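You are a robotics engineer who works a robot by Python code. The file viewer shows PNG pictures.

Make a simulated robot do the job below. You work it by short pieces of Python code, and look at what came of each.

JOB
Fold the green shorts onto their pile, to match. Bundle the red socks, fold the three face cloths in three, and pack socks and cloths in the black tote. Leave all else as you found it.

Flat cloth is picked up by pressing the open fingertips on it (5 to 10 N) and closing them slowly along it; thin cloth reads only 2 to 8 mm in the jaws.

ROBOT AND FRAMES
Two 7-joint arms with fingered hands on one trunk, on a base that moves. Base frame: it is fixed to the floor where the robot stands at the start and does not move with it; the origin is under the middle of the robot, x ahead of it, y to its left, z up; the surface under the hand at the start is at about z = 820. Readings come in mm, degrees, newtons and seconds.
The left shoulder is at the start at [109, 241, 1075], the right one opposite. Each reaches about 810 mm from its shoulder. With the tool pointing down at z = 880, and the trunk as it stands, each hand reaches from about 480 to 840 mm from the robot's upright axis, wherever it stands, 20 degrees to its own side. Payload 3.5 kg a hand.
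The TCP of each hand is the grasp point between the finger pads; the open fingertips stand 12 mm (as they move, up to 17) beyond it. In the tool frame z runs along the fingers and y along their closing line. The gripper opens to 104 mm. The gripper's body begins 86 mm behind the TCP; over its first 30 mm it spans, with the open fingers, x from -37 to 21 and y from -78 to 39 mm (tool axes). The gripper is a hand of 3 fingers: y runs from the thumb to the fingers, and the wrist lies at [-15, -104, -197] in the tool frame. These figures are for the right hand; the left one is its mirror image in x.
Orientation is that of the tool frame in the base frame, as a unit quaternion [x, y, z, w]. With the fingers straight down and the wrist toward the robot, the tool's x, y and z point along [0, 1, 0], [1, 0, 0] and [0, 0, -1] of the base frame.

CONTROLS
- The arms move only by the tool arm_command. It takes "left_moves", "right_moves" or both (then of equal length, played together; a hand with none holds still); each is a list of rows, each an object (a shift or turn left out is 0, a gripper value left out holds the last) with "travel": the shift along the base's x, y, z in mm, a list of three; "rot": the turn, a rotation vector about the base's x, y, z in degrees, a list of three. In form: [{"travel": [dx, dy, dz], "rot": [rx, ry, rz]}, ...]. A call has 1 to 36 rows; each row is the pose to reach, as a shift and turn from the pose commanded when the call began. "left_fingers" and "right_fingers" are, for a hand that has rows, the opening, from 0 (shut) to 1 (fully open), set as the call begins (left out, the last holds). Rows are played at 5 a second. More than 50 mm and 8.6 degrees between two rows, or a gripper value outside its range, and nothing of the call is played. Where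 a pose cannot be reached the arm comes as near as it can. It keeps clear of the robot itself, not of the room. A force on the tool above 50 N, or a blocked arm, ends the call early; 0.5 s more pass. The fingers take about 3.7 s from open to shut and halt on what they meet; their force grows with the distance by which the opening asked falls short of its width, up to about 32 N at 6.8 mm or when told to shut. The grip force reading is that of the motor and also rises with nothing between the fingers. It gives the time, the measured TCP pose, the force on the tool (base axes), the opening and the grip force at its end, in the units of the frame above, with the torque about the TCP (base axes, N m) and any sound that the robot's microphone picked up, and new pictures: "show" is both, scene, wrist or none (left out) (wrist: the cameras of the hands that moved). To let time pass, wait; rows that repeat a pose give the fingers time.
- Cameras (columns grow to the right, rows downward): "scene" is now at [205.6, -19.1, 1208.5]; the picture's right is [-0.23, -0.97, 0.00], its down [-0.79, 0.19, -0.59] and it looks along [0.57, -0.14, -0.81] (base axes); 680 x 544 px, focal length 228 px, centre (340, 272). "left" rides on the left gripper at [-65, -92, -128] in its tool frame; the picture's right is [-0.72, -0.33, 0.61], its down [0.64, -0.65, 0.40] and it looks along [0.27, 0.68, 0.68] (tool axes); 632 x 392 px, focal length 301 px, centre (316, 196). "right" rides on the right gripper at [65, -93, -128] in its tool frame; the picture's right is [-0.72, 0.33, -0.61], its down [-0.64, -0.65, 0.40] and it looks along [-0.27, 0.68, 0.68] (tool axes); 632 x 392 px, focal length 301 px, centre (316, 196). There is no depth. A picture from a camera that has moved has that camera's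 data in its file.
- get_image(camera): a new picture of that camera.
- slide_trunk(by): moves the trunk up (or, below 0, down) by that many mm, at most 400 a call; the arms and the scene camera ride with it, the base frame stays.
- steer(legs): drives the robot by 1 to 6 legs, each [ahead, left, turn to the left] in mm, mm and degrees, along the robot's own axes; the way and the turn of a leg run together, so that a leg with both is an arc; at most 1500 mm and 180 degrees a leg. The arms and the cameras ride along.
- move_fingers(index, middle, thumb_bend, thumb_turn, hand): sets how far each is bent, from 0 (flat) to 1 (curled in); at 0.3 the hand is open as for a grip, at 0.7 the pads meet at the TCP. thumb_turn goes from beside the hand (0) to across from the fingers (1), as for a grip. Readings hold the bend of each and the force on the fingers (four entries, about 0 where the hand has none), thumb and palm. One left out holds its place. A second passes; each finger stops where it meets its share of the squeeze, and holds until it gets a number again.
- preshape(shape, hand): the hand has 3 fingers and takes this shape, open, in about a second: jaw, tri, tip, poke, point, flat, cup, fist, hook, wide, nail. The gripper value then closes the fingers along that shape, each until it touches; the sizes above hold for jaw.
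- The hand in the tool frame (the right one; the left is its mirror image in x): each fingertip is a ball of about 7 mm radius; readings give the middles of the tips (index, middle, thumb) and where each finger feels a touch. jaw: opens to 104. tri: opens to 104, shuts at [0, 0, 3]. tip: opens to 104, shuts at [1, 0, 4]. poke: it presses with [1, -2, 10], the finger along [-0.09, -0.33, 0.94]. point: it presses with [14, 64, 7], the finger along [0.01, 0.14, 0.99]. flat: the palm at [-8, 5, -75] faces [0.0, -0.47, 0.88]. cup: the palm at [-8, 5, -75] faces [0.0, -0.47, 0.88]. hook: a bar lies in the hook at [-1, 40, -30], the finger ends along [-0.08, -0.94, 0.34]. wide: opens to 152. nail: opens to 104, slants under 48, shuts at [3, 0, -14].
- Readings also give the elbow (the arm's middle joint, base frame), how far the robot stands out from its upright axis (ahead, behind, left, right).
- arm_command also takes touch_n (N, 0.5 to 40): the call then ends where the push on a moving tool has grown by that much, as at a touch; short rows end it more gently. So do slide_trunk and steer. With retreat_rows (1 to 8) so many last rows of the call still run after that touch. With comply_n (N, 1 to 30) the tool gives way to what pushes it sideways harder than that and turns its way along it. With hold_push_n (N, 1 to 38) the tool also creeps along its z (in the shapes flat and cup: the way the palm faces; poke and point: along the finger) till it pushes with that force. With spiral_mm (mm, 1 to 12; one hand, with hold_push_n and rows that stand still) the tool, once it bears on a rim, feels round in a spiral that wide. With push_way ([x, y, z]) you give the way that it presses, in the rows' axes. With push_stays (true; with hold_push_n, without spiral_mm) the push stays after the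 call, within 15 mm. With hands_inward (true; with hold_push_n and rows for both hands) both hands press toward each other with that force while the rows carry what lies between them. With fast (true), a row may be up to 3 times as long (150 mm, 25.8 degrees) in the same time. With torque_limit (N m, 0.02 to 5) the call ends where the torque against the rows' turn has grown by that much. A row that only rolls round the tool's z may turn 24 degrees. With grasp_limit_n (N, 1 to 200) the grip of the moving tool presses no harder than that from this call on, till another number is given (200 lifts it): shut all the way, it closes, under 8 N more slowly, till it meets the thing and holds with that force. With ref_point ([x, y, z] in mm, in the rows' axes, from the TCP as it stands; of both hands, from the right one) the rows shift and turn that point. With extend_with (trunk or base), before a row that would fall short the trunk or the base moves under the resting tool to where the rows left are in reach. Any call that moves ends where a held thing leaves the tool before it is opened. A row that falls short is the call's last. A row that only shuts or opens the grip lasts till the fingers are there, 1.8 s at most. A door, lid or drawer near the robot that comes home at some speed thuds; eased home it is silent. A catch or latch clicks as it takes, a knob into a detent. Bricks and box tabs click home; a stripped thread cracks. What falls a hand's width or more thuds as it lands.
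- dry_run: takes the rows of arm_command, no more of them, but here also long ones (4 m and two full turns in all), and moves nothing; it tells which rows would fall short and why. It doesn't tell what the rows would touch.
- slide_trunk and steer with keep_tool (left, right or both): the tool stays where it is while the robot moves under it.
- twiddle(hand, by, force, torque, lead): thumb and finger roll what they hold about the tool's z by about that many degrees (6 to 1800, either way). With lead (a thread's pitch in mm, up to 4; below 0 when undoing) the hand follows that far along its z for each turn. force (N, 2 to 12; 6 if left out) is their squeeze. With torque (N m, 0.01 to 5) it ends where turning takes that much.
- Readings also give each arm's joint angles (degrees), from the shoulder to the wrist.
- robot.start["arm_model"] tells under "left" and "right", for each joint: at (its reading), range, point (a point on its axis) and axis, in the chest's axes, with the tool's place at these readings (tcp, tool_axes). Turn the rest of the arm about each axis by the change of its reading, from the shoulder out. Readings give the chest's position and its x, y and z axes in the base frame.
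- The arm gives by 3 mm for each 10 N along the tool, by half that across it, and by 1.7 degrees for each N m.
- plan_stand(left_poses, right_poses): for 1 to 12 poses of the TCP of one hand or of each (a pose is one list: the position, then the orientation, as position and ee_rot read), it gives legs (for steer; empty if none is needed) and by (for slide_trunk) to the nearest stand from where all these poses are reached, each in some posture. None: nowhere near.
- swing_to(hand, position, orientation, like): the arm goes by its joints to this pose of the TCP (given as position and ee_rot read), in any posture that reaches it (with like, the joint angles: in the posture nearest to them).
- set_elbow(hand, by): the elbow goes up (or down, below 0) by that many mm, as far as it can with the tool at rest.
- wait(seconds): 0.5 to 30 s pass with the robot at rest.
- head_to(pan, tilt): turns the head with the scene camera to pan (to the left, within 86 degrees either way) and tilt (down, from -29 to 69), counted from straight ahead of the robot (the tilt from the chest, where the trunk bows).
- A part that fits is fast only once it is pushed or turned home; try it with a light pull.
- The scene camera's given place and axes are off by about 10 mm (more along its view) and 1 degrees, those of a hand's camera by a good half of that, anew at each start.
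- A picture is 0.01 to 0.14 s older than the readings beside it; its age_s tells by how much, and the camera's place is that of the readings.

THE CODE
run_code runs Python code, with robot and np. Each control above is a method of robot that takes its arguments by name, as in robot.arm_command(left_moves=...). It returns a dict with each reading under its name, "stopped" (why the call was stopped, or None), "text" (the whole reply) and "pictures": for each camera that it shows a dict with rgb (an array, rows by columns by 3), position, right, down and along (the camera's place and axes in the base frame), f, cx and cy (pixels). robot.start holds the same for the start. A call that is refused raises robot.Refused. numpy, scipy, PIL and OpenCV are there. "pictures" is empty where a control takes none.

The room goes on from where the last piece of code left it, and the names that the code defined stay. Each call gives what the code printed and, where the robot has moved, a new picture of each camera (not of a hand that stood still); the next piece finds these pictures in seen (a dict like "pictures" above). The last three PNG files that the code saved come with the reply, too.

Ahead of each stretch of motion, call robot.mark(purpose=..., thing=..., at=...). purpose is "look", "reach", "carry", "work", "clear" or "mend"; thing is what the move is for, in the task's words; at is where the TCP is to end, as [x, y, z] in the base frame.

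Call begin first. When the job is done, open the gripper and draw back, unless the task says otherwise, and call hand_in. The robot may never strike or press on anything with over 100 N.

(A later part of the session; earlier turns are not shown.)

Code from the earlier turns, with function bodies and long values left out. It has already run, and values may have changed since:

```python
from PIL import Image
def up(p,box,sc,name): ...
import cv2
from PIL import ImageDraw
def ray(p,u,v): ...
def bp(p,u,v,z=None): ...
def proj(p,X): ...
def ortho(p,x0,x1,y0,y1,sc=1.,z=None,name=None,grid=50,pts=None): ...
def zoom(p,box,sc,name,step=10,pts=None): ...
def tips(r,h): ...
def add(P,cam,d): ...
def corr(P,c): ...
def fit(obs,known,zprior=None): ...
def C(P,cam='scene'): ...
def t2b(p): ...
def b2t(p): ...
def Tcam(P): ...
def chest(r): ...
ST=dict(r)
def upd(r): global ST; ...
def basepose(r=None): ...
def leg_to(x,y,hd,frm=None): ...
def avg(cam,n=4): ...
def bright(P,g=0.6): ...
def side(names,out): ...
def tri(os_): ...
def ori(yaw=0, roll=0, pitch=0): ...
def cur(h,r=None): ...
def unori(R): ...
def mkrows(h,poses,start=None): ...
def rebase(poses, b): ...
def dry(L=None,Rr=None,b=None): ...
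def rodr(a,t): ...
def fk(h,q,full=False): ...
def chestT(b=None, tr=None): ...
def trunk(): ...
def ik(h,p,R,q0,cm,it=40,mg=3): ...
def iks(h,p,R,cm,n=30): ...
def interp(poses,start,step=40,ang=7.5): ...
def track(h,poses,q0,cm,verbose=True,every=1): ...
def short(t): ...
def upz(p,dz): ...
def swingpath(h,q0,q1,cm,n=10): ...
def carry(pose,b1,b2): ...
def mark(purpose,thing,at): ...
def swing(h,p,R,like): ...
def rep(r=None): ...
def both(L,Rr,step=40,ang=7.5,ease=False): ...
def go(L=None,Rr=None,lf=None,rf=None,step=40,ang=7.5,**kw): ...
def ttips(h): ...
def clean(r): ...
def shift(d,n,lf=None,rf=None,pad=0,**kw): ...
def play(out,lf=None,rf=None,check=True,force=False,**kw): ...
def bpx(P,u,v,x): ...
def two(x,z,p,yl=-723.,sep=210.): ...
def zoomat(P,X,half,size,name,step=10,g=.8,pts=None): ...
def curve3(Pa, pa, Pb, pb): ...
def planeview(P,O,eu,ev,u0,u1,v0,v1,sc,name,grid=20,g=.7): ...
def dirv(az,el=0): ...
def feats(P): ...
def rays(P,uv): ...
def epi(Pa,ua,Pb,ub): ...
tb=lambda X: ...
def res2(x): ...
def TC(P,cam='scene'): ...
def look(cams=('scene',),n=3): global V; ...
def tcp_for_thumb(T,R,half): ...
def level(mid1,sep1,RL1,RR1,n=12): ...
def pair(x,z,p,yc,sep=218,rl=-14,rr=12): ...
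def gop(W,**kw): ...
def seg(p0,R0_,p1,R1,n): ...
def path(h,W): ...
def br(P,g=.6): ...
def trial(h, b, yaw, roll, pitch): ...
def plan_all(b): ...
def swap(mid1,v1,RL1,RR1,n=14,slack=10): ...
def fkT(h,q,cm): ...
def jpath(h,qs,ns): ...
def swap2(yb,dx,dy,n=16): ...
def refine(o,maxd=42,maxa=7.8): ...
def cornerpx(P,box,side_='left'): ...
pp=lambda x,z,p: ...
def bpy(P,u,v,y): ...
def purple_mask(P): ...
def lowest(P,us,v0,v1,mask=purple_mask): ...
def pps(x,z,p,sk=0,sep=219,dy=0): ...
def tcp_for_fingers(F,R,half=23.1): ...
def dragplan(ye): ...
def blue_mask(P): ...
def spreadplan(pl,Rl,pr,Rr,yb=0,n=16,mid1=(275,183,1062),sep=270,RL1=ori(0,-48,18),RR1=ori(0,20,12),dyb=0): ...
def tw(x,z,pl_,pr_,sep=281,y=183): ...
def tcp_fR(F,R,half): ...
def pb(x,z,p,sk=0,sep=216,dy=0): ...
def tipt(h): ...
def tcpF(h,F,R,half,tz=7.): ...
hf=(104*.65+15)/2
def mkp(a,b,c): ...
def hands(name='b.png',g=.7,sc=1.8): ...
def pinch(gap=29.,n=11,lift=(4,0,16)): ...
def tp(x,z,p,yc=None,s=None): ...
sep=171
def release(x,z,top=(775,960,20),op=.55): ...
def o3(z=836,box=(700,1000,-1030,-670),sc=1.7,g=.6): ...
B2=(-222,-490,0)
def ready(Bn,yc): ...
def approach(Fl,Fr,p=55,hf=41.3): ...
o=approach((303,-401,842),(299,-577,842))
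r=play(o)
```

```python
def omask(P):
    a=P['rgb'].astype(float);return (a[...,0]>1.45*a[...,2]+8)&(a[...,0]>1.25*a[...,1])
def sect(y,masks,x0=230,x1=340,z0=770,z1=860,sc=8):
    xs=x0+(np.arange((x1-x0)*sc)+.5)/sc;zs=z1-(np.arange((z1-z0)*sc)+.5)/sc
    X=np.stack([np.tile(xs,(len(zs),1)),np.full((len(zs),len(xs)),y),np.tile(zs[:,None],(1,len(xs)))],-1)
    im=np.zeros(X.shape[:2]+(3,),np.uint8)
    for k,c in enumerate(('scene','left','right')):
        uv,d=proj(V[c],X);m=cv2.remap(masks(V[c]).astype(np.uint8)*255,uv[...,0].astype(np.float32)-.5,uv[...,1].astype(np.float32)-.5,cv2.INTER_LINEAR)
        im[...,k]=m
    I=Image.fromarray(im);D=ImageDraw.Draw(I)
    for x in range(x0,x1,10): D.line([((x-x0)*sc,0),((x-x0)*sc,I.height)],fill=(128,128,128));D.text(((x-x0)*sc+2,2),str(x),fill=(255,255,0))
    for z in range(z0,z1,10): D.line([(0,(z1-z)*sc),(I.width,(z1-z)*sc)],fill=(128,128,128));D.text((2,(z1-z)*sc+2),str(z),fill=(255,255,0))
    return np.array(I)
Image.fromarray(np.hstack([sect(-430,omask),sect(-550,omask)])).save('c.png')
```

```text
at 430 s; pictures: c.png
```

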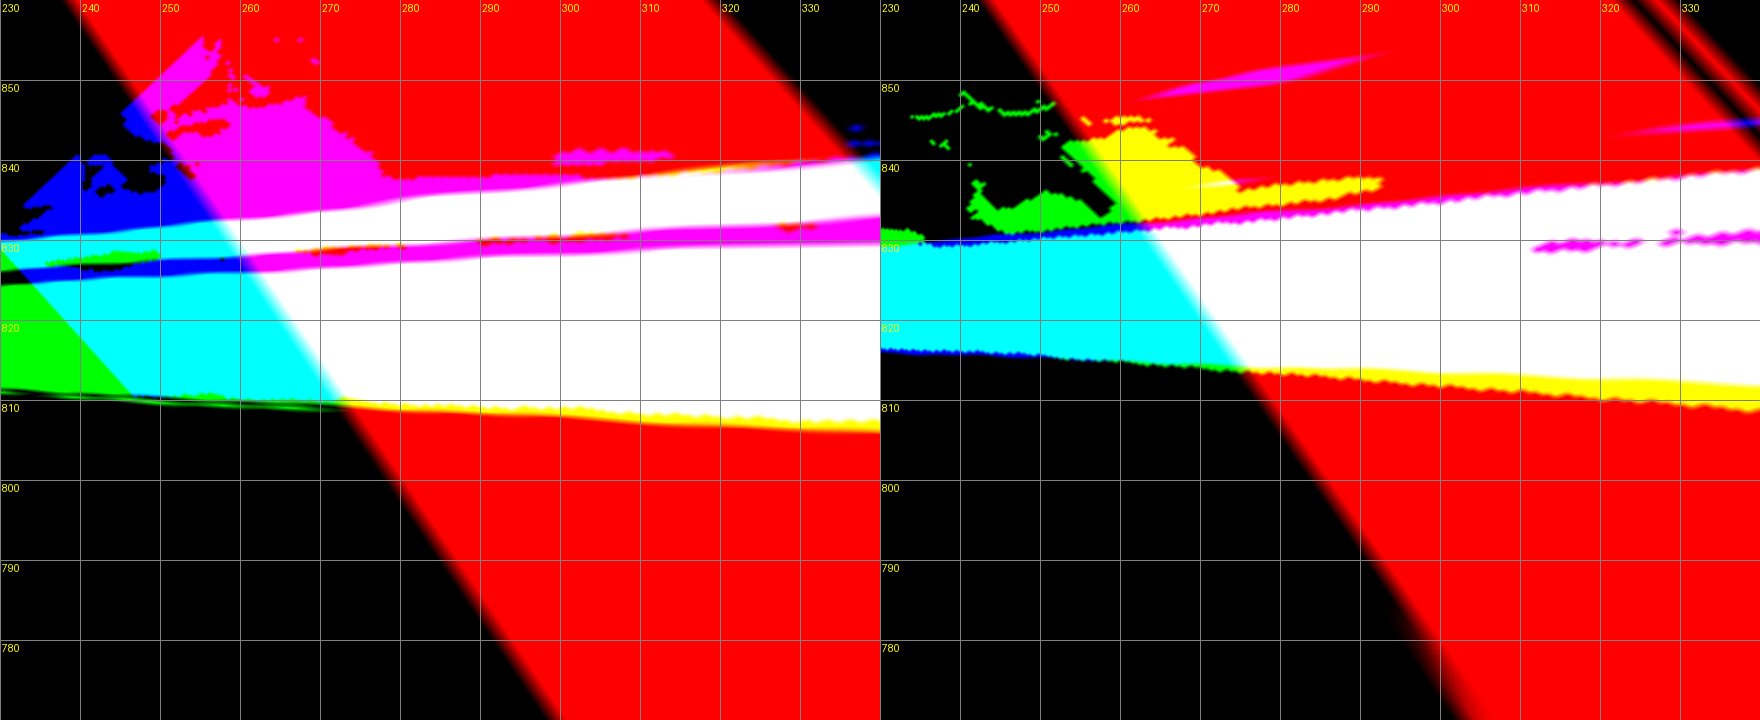

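```python
def pinch2(drag,press=4.5,gap=29.,n=11,nd=3,lift=(4,0,16)):
    o={}
    for h,d in zip(('left','right'),drag):
        p,R=cur(h);y=R.as_matrix()[:,1];rows=[]
        for j in range(1,n+1):
            rows.append((p+y*gap*j/n+np.array([-d*np.clip((j-1)/nd,0,1),0,-press*min(1,j/1.5)]),R))
        q=rows[-1][0]
        rows+=seg(q,R,q+[0,0,1],R,2)+seg(q+[0,0,1],R,q+np.array(lift),R,2)
        o[h]=rows
    return play(o,lf=0,rf=0)
mark('reach','orange face cloth',cur('left')[0]+[12,0,20])
r=pinch2((6,3))
rep();print(ttips('left'),ttips('right'))
look(['scene','left','right'],2);hands()
```

```text
left [ 290.  -403.4  846.3] [  0.3 -12.2  54.8] w 0.0 gf 32.3 F [ 1.  -0.2 -1.2] q [ 55.  41. -89. 130. -51. -80.  98.] elb [ 49. -70. 894.]
right [ 288.9 -575.3  846.7] [ 0.2  9.7 55. ] w 0.7 gf 32.0 F [-0.2 -0.7  0.4] q [ 62.  40. -96. 130. -49. -84. 100.] elb [  63. -901.  910.]
base [-227.1 -485.4   -0.4] trunk [  91.7 1084.    14.2] [-177.0, 577.0] clock 433.2
[[ 296.8 -409.3  849.4]
 [ 299.  -393.7  848.3]
 [ 285.1 -404.4  834.4]] [[ 294.8 -569.1  849.9]
 [ 297.7 -583.8  846.7]
 [ 284.4 -575.1  835.3]]
at 433 s; pictures: scene, right, left, b.png
```

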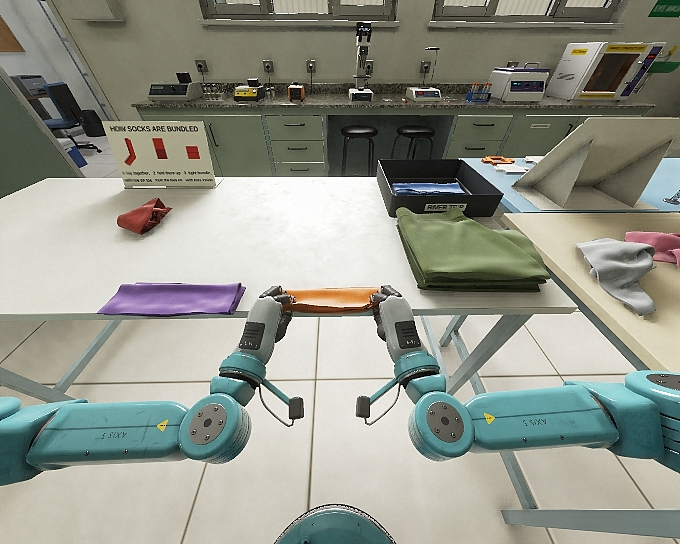

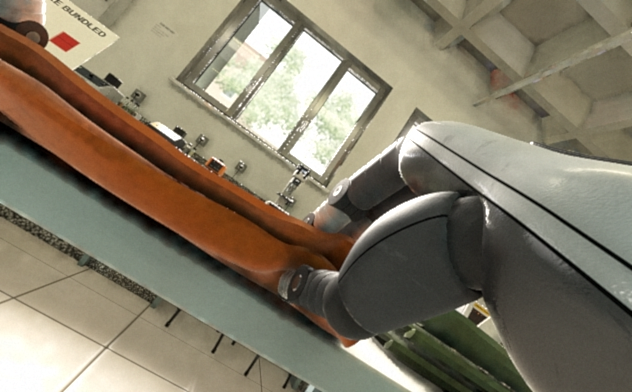

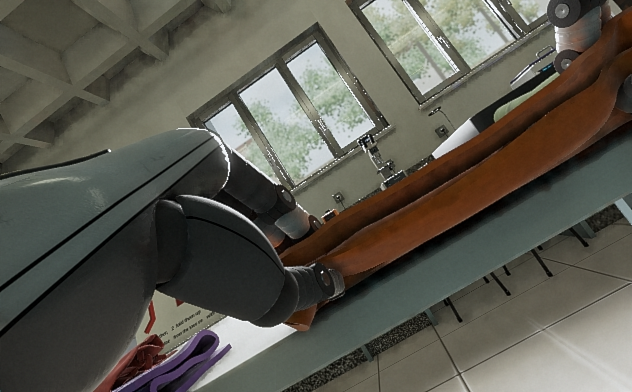

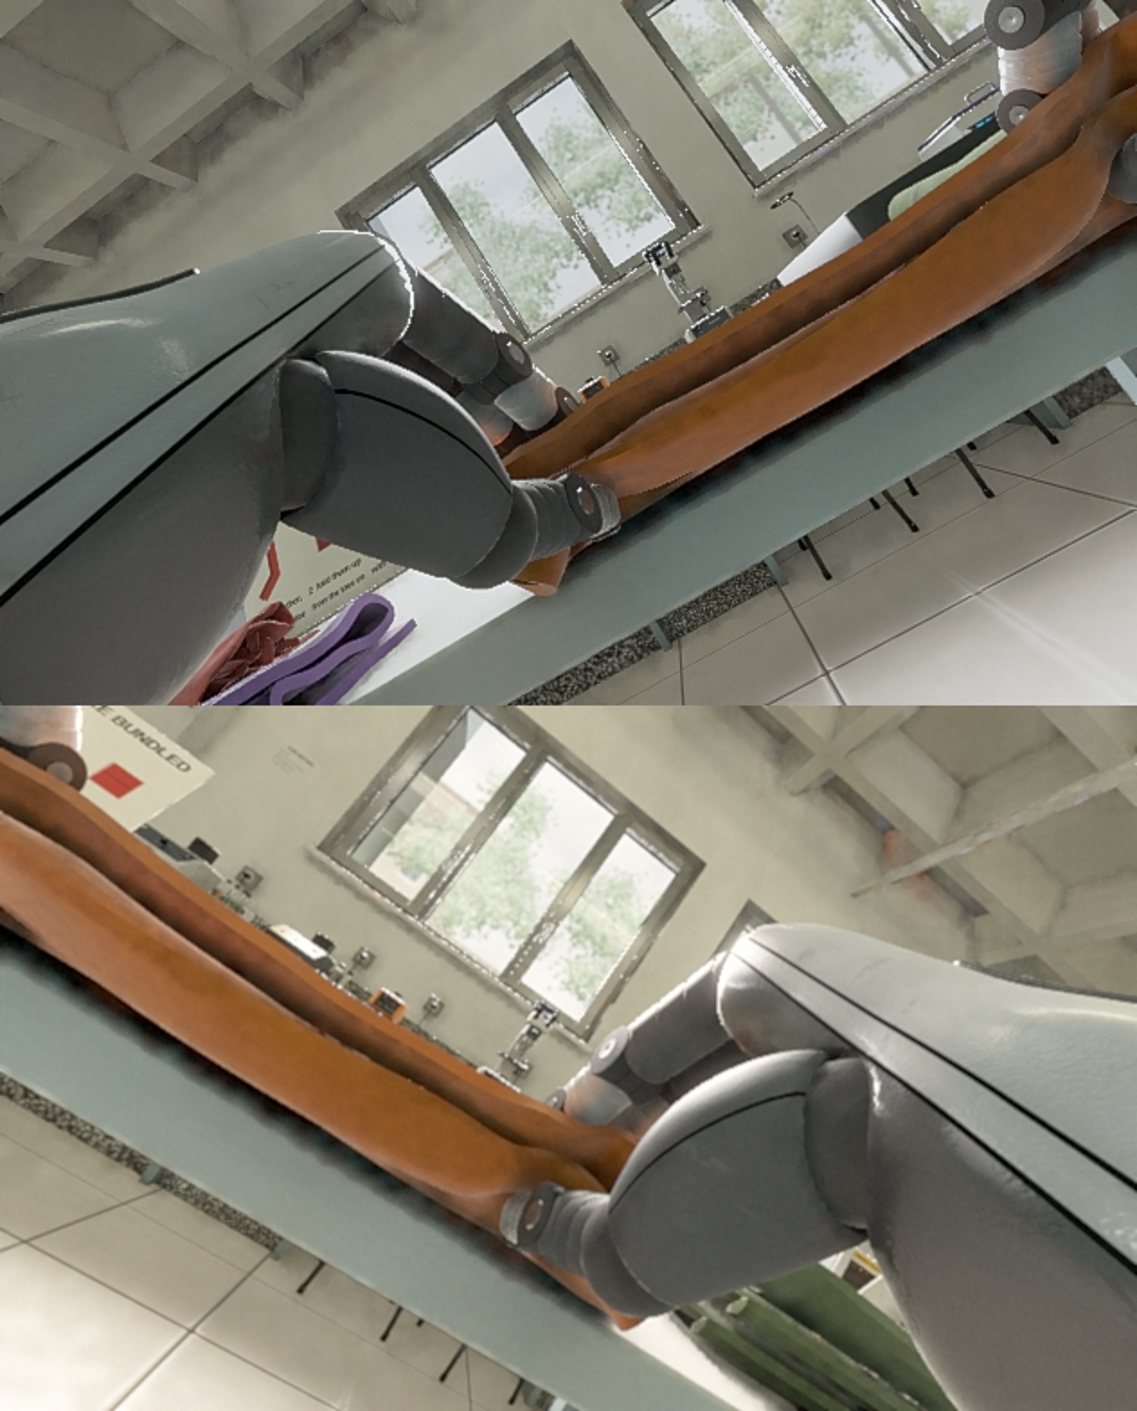

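```python
def lift_carry(thing,Bt):
    global sep
    sep=np.linalg.norm(cur('left')[0]-cur('right')[0])-1
    cL,cR=[carry(q,Bt,basepose()) for q in tp(730,1005,28)]
    pl,Rl=cur('left');pr,Rr_=cur('right')
    o=both([(pl+[24,0,50],ori(0,-12,41)),cL],[(pr+[24,0,50],ori(0,10,41)),cR],step=[28,42])
    mark('carry',thing,tp(832,865,18)[0][0])
    r=play(o);rep()
    assert ST['left_gripper_force']>25 and ST['right_gripper_force']>25 and not r['stopped']
B=(50,-748,-4)
lift_carry('orange face cloth',B)
look(['scene','left','right'],2);hands()
```

```text
left [ 452.4 -457.  1005.9] [  3.4 -12.3  28.2] w 0.0 gf 31.6 F [-0.1 -0.9 -0.4] q [ 90.  20. -64. 100.  21. -81.  72.] elb [ 174. -168. 1020.]
right [ 463.  -627.2 1005.6] [ 3.5 10.3 28.2] w 0.0 gf 32.1 F [-0.1 -0.2  0.3] q [ 97.  42. -72. 103.  37. -60.  65.] elb [ 124. -908. 1057.]
base [-227.1 -485.4   -0.4] trunk [  92.2 1082.7   14.3] [-177.0, 577.0] clock 435.4
at 436 s; pictures: scene, right, left, b.png
```

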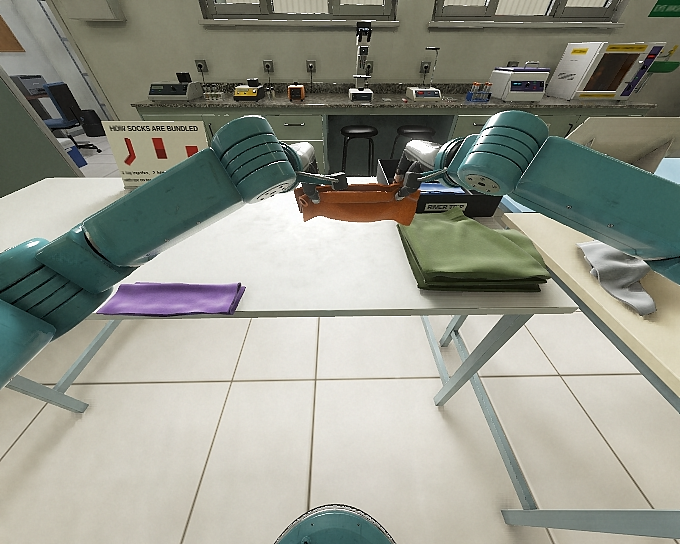

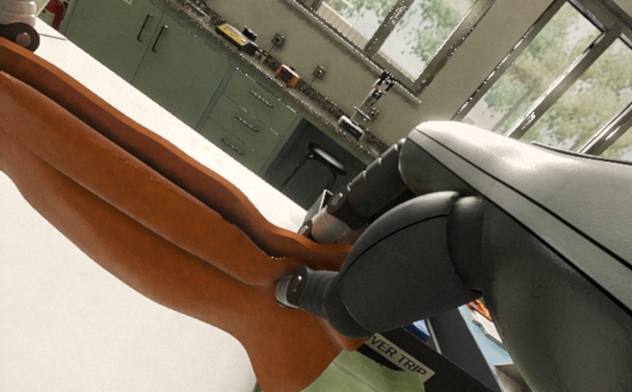

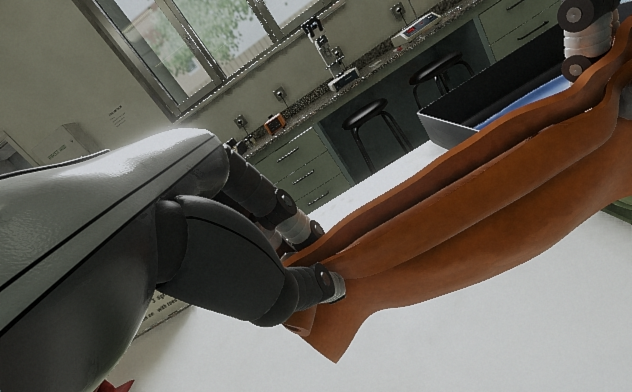

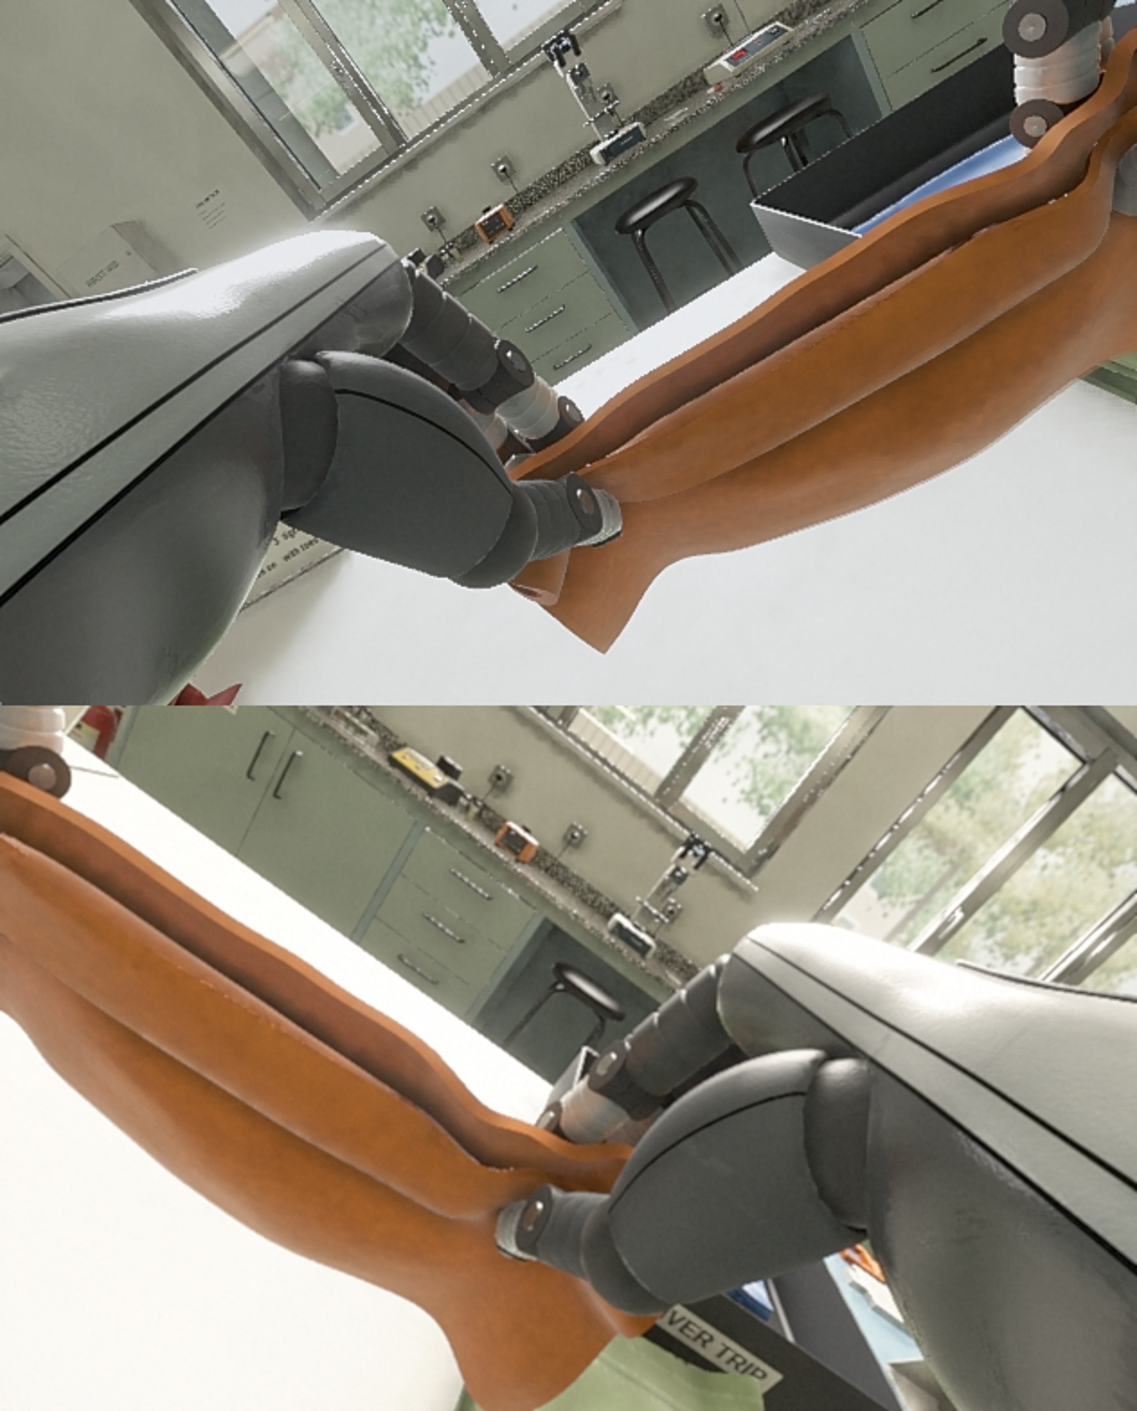

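```python
r=upd(robot.steer(legs=[leg_to(*B)]));print(clean(r));rep()
look(['scene','left','right'],3);hands()
def sc_zoom(box=(240,140,460,310),g=.7,name='a.png'):
    Image.fromarray(bright(V['scene'],g)['rgb'].astype(np.uint8)).crop(box).resize(((box[2]-box[0])*6,(box[3]-box[1])*6),Image.BICUBIC).save(name)
sc_zoom()
Image.fromarray(np.hstack([sect(y,omask,680,790,900,1030,4) for y in (-740,-790,-850,-950)])).save('c.png')
```

```text
[]
left [ 718.5 -760.5 1005.5] [ -0.  -12.3  28.2] w 0.0 gf 31.8 F [-0.1 -1.6  0.3] q [ 90.  20. -64. 100.  21. -81.  72.] elb [ 457. -456. 1020.]
right [ 718.9 -931.  1005.1] [ 0.  10.4 28.2] w 0.0 gf 32.1 F [-0.3 -0.6  0.4] q [ 97.  42. -72. 103.  37. -60.  66.] elb [  364. -1191.  1057.]
base [  41.8 -746.8   -3.9] trunk [  89.1 1082.8   14.3] [-177.0, 577.0] clock 438.7
at 439 s; pictures: scene, right, left, b.png, a.png, c.png
```

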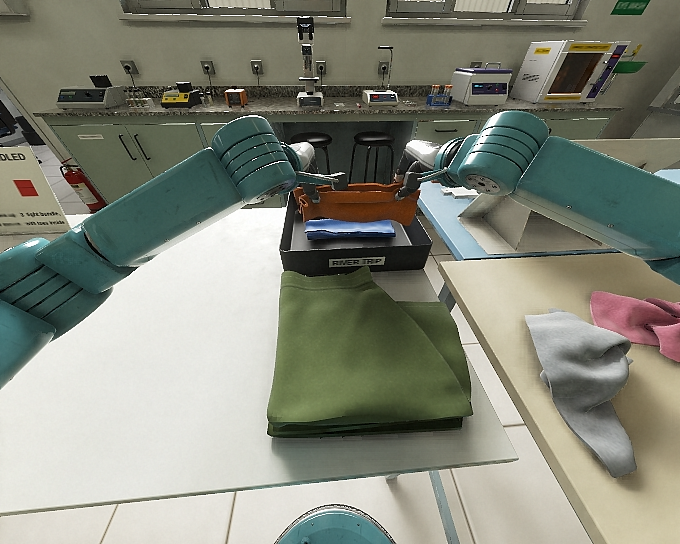

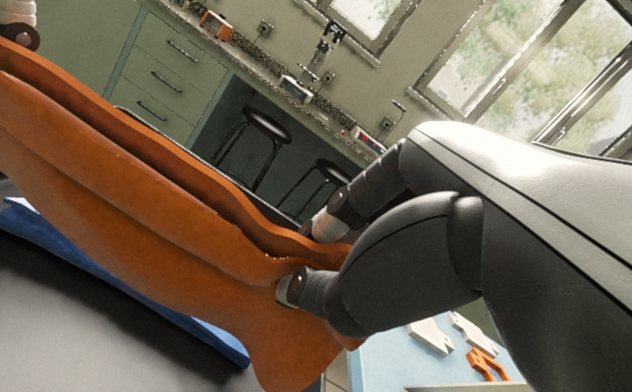

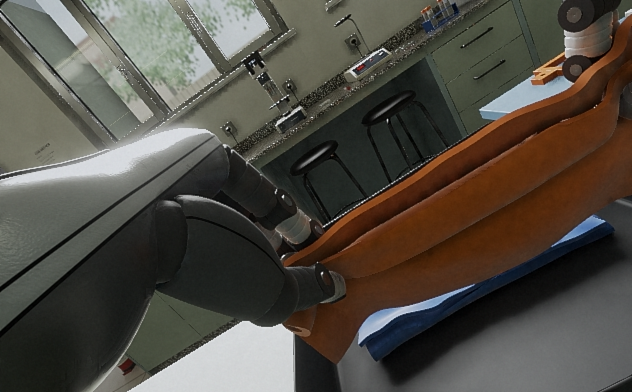

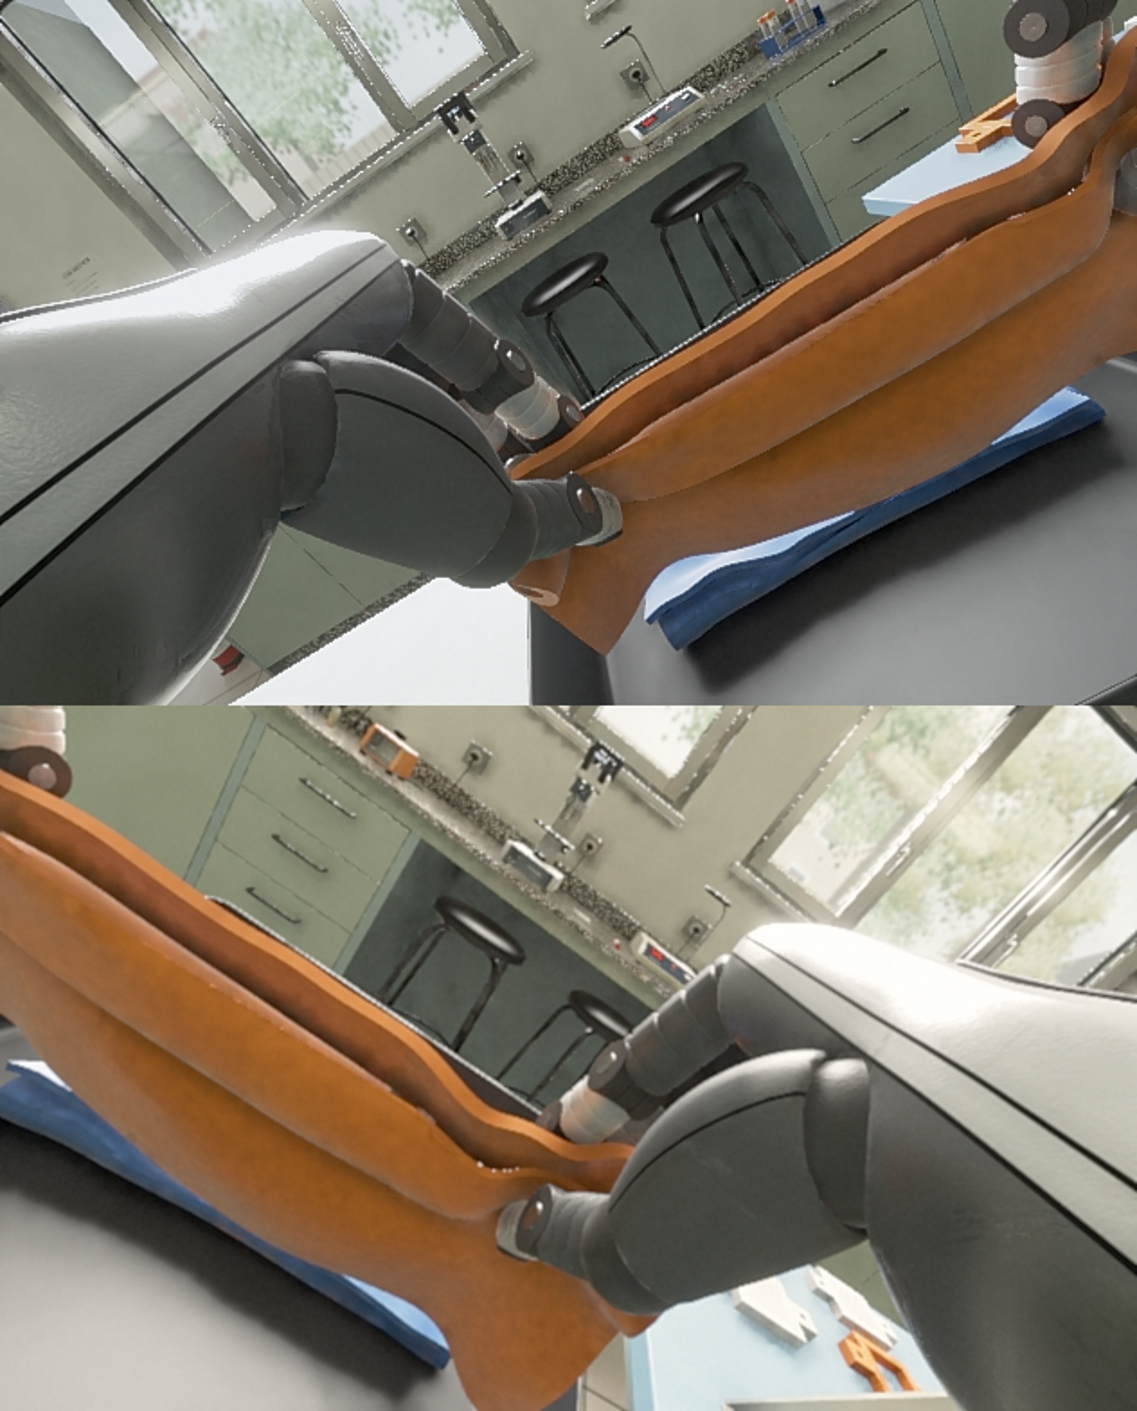

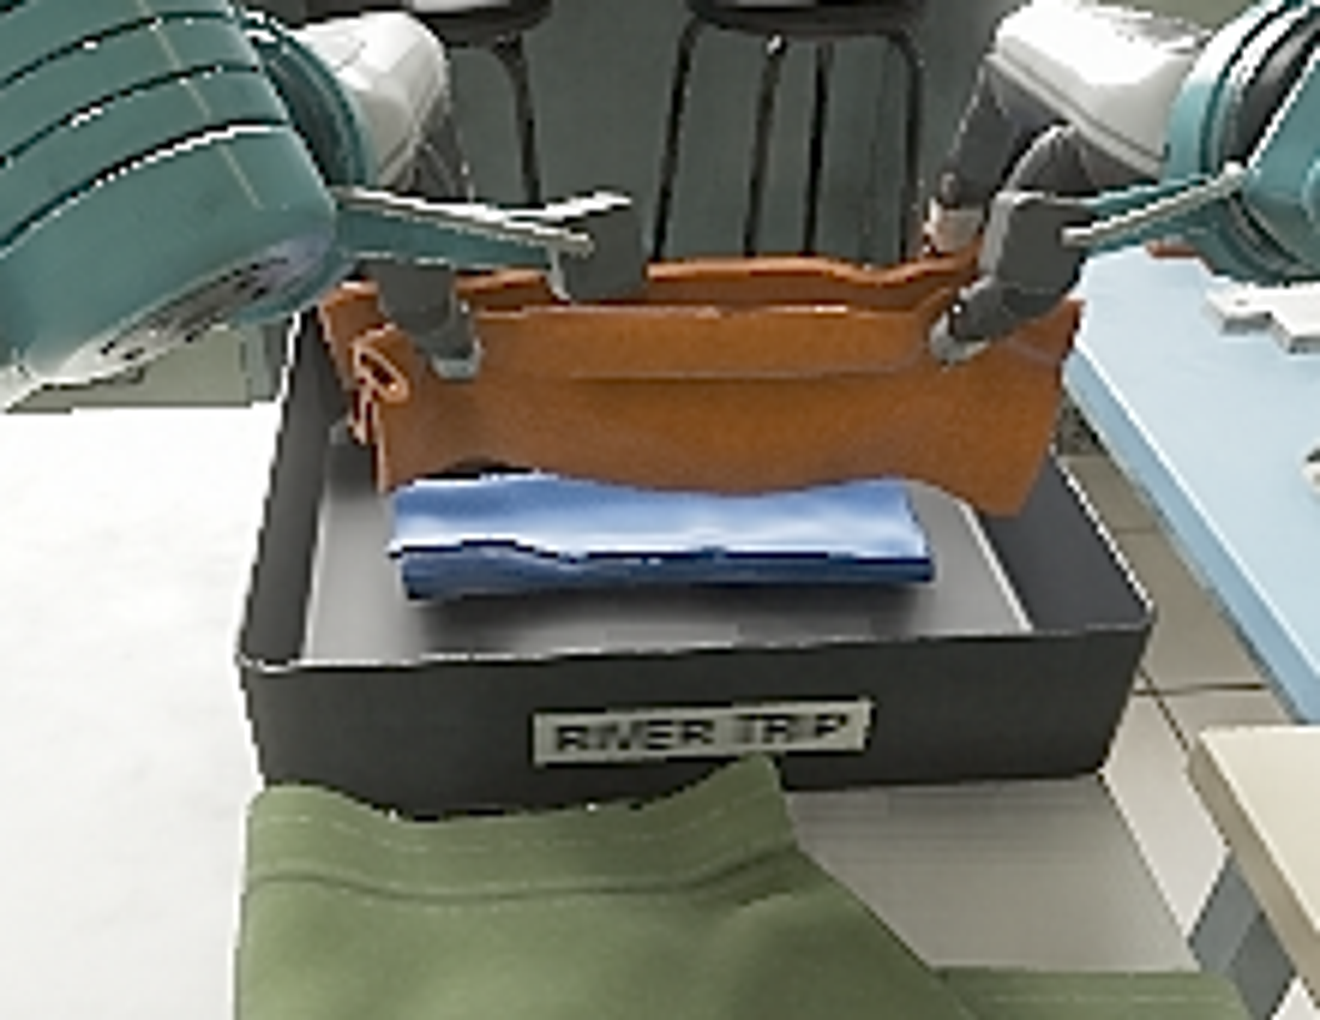

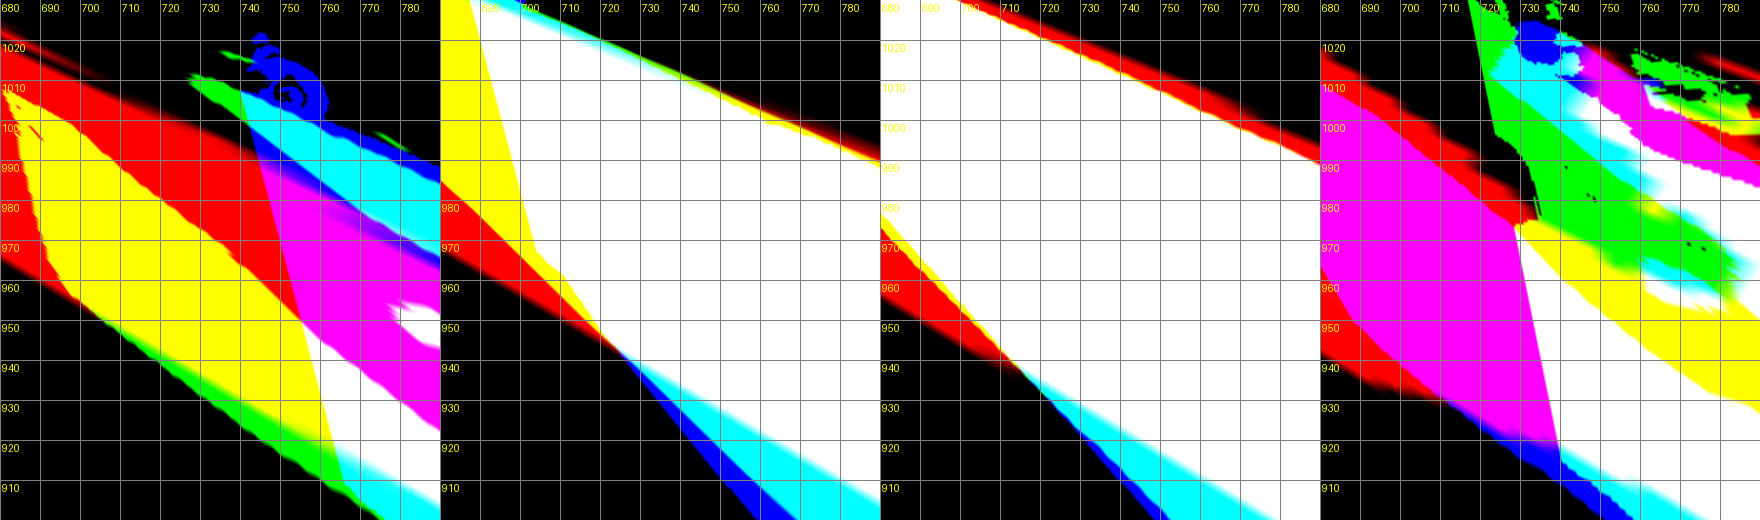

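```python
W=[tp(800,1000,28),tp(868,962,27),tp(884,920,26),tp(864,909,24),tp(846,896,22),tp(833,881,20),tp(825,868,18)]
o=both([w[0] for w in W],[w[1] for w in W],step=[42,40,24,12,12,12,8])
mark('carry','orange face cloth',W[-1][0][0])
r=play(o)
rep()
look(['scene','left','right'],3);hands();sc_zoom()
```

```text
left [ 824.2 -760.7  868.3] [  0.1 -12.   18. ] w 0.0 gf 32.1 F [ 0.6 -1.2  0.2] q [ 88.   8. -69.  56.  28. -52.  62.] elb [ 459. -517. 1001.]
right [ 824.4 -931.2  868.6] [ 0.1  9.9 17.9] w 0.0 gf 32.3 F [ 0.3 -0.3  0.5] q [ 92.  22. -77.  58.  49. -40.  45.] elb [  413. -1099.  1023.]
base [  42.1 -747.2   -3.9] trunk [  89.  1082.8   14.3] [-177.0, 577.0] clock 442.8
at 443 s; pictures: scene, right, left, b.png, a.png
```

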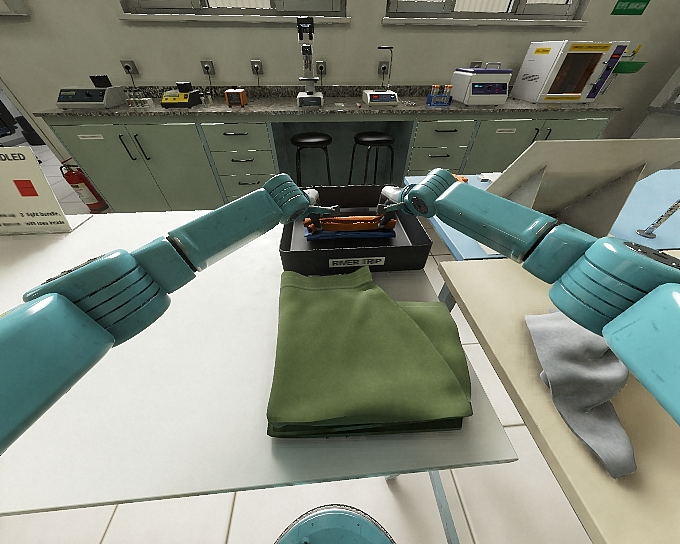

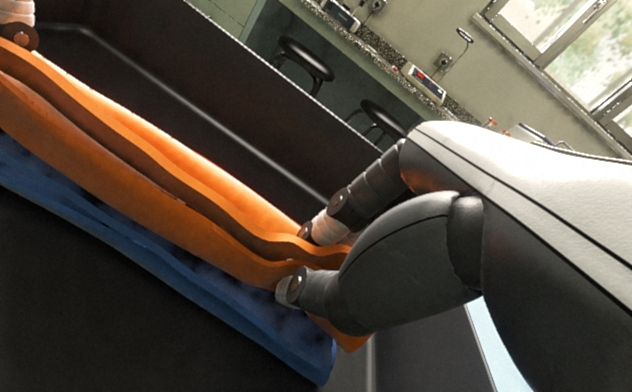

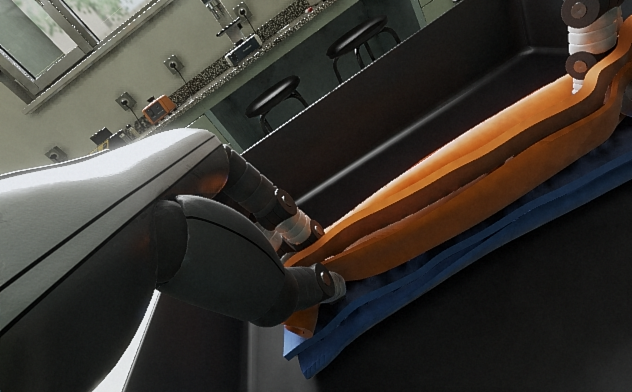

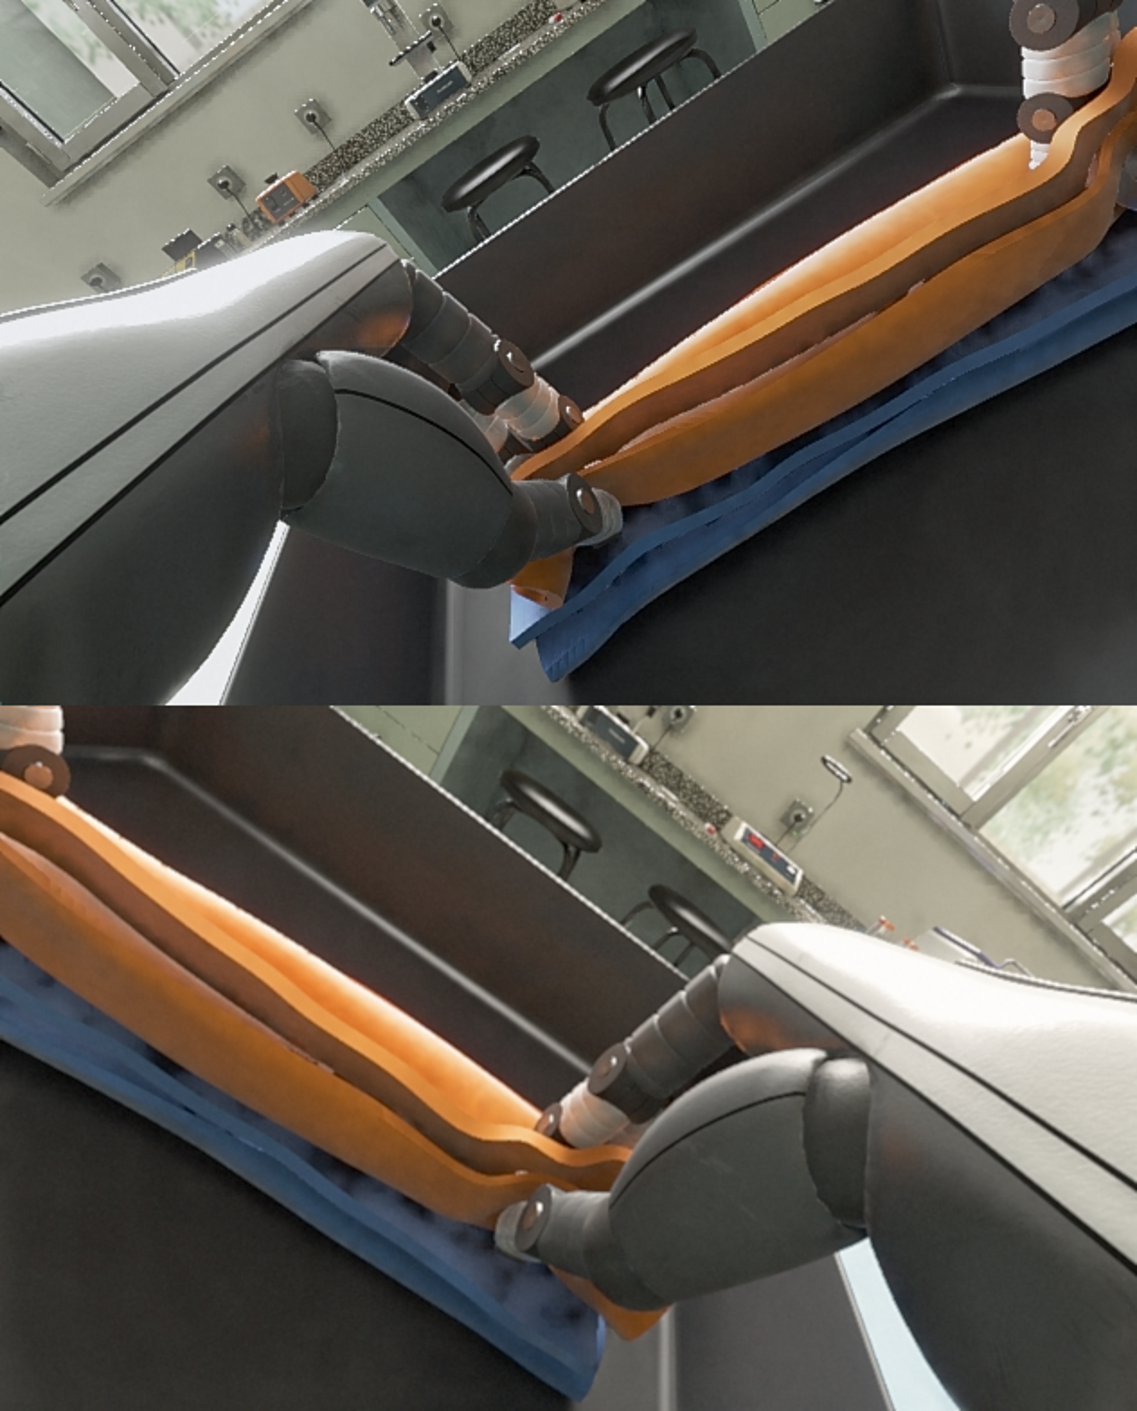

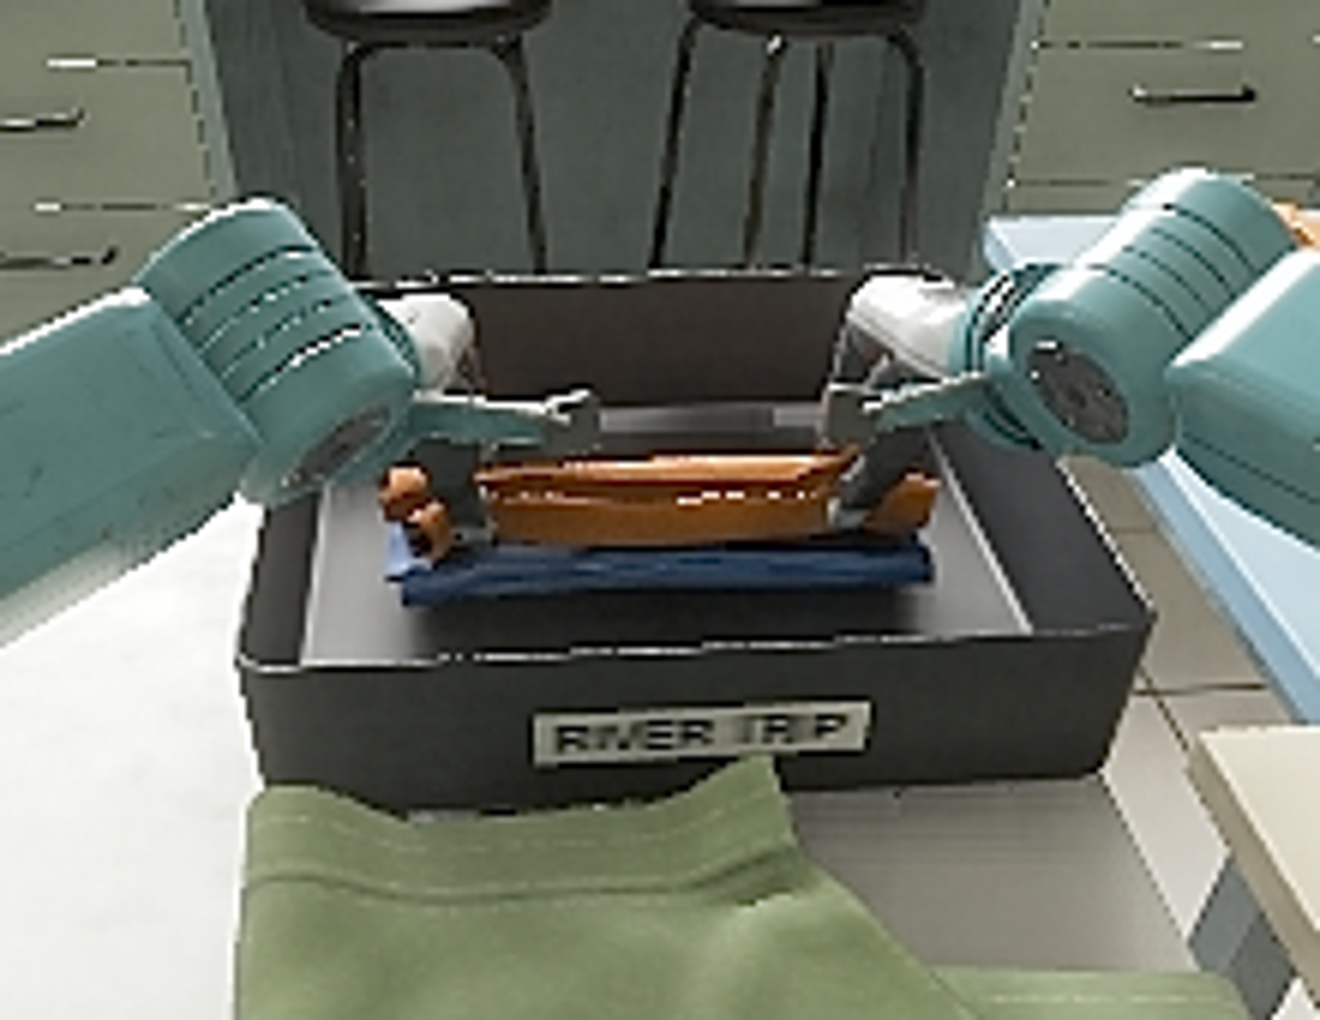

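```python
mark('clear','orange face cloth',tp(770,965,20)[0][0])
r=release(825,868,top=(770,965,20))
rep()
look(['scene','left','right'],3);hands();sc_zoom();o3(z=855)
```

```text
left [ 769.9 -761.8  964.4] [ -0.  -12.2  20.2] w 57.2 gf 0.1 F [-0.  -0.7 -0.4] q [ 93.  16. -67.  80.  30. -70.  67.] elb [ 463. -477. 1031.]
right [ 769.8 -933.2  964.3] [-0.1  9.9 20.4] w 56.9 gf 0.0 F [ 0.1 -0.4  0.1] q [ 98.  33. -75.  83.  46. -55.  55.] elb [  391. -1155.  1058.]
base [  42.1 -747.1   -3.9] trunk [  89.1 1083.1   14.3] [-177.0, 577.0] clock 446.1
at 446 s; pictures: scene, right, left, b.png, a.png, c.png
```

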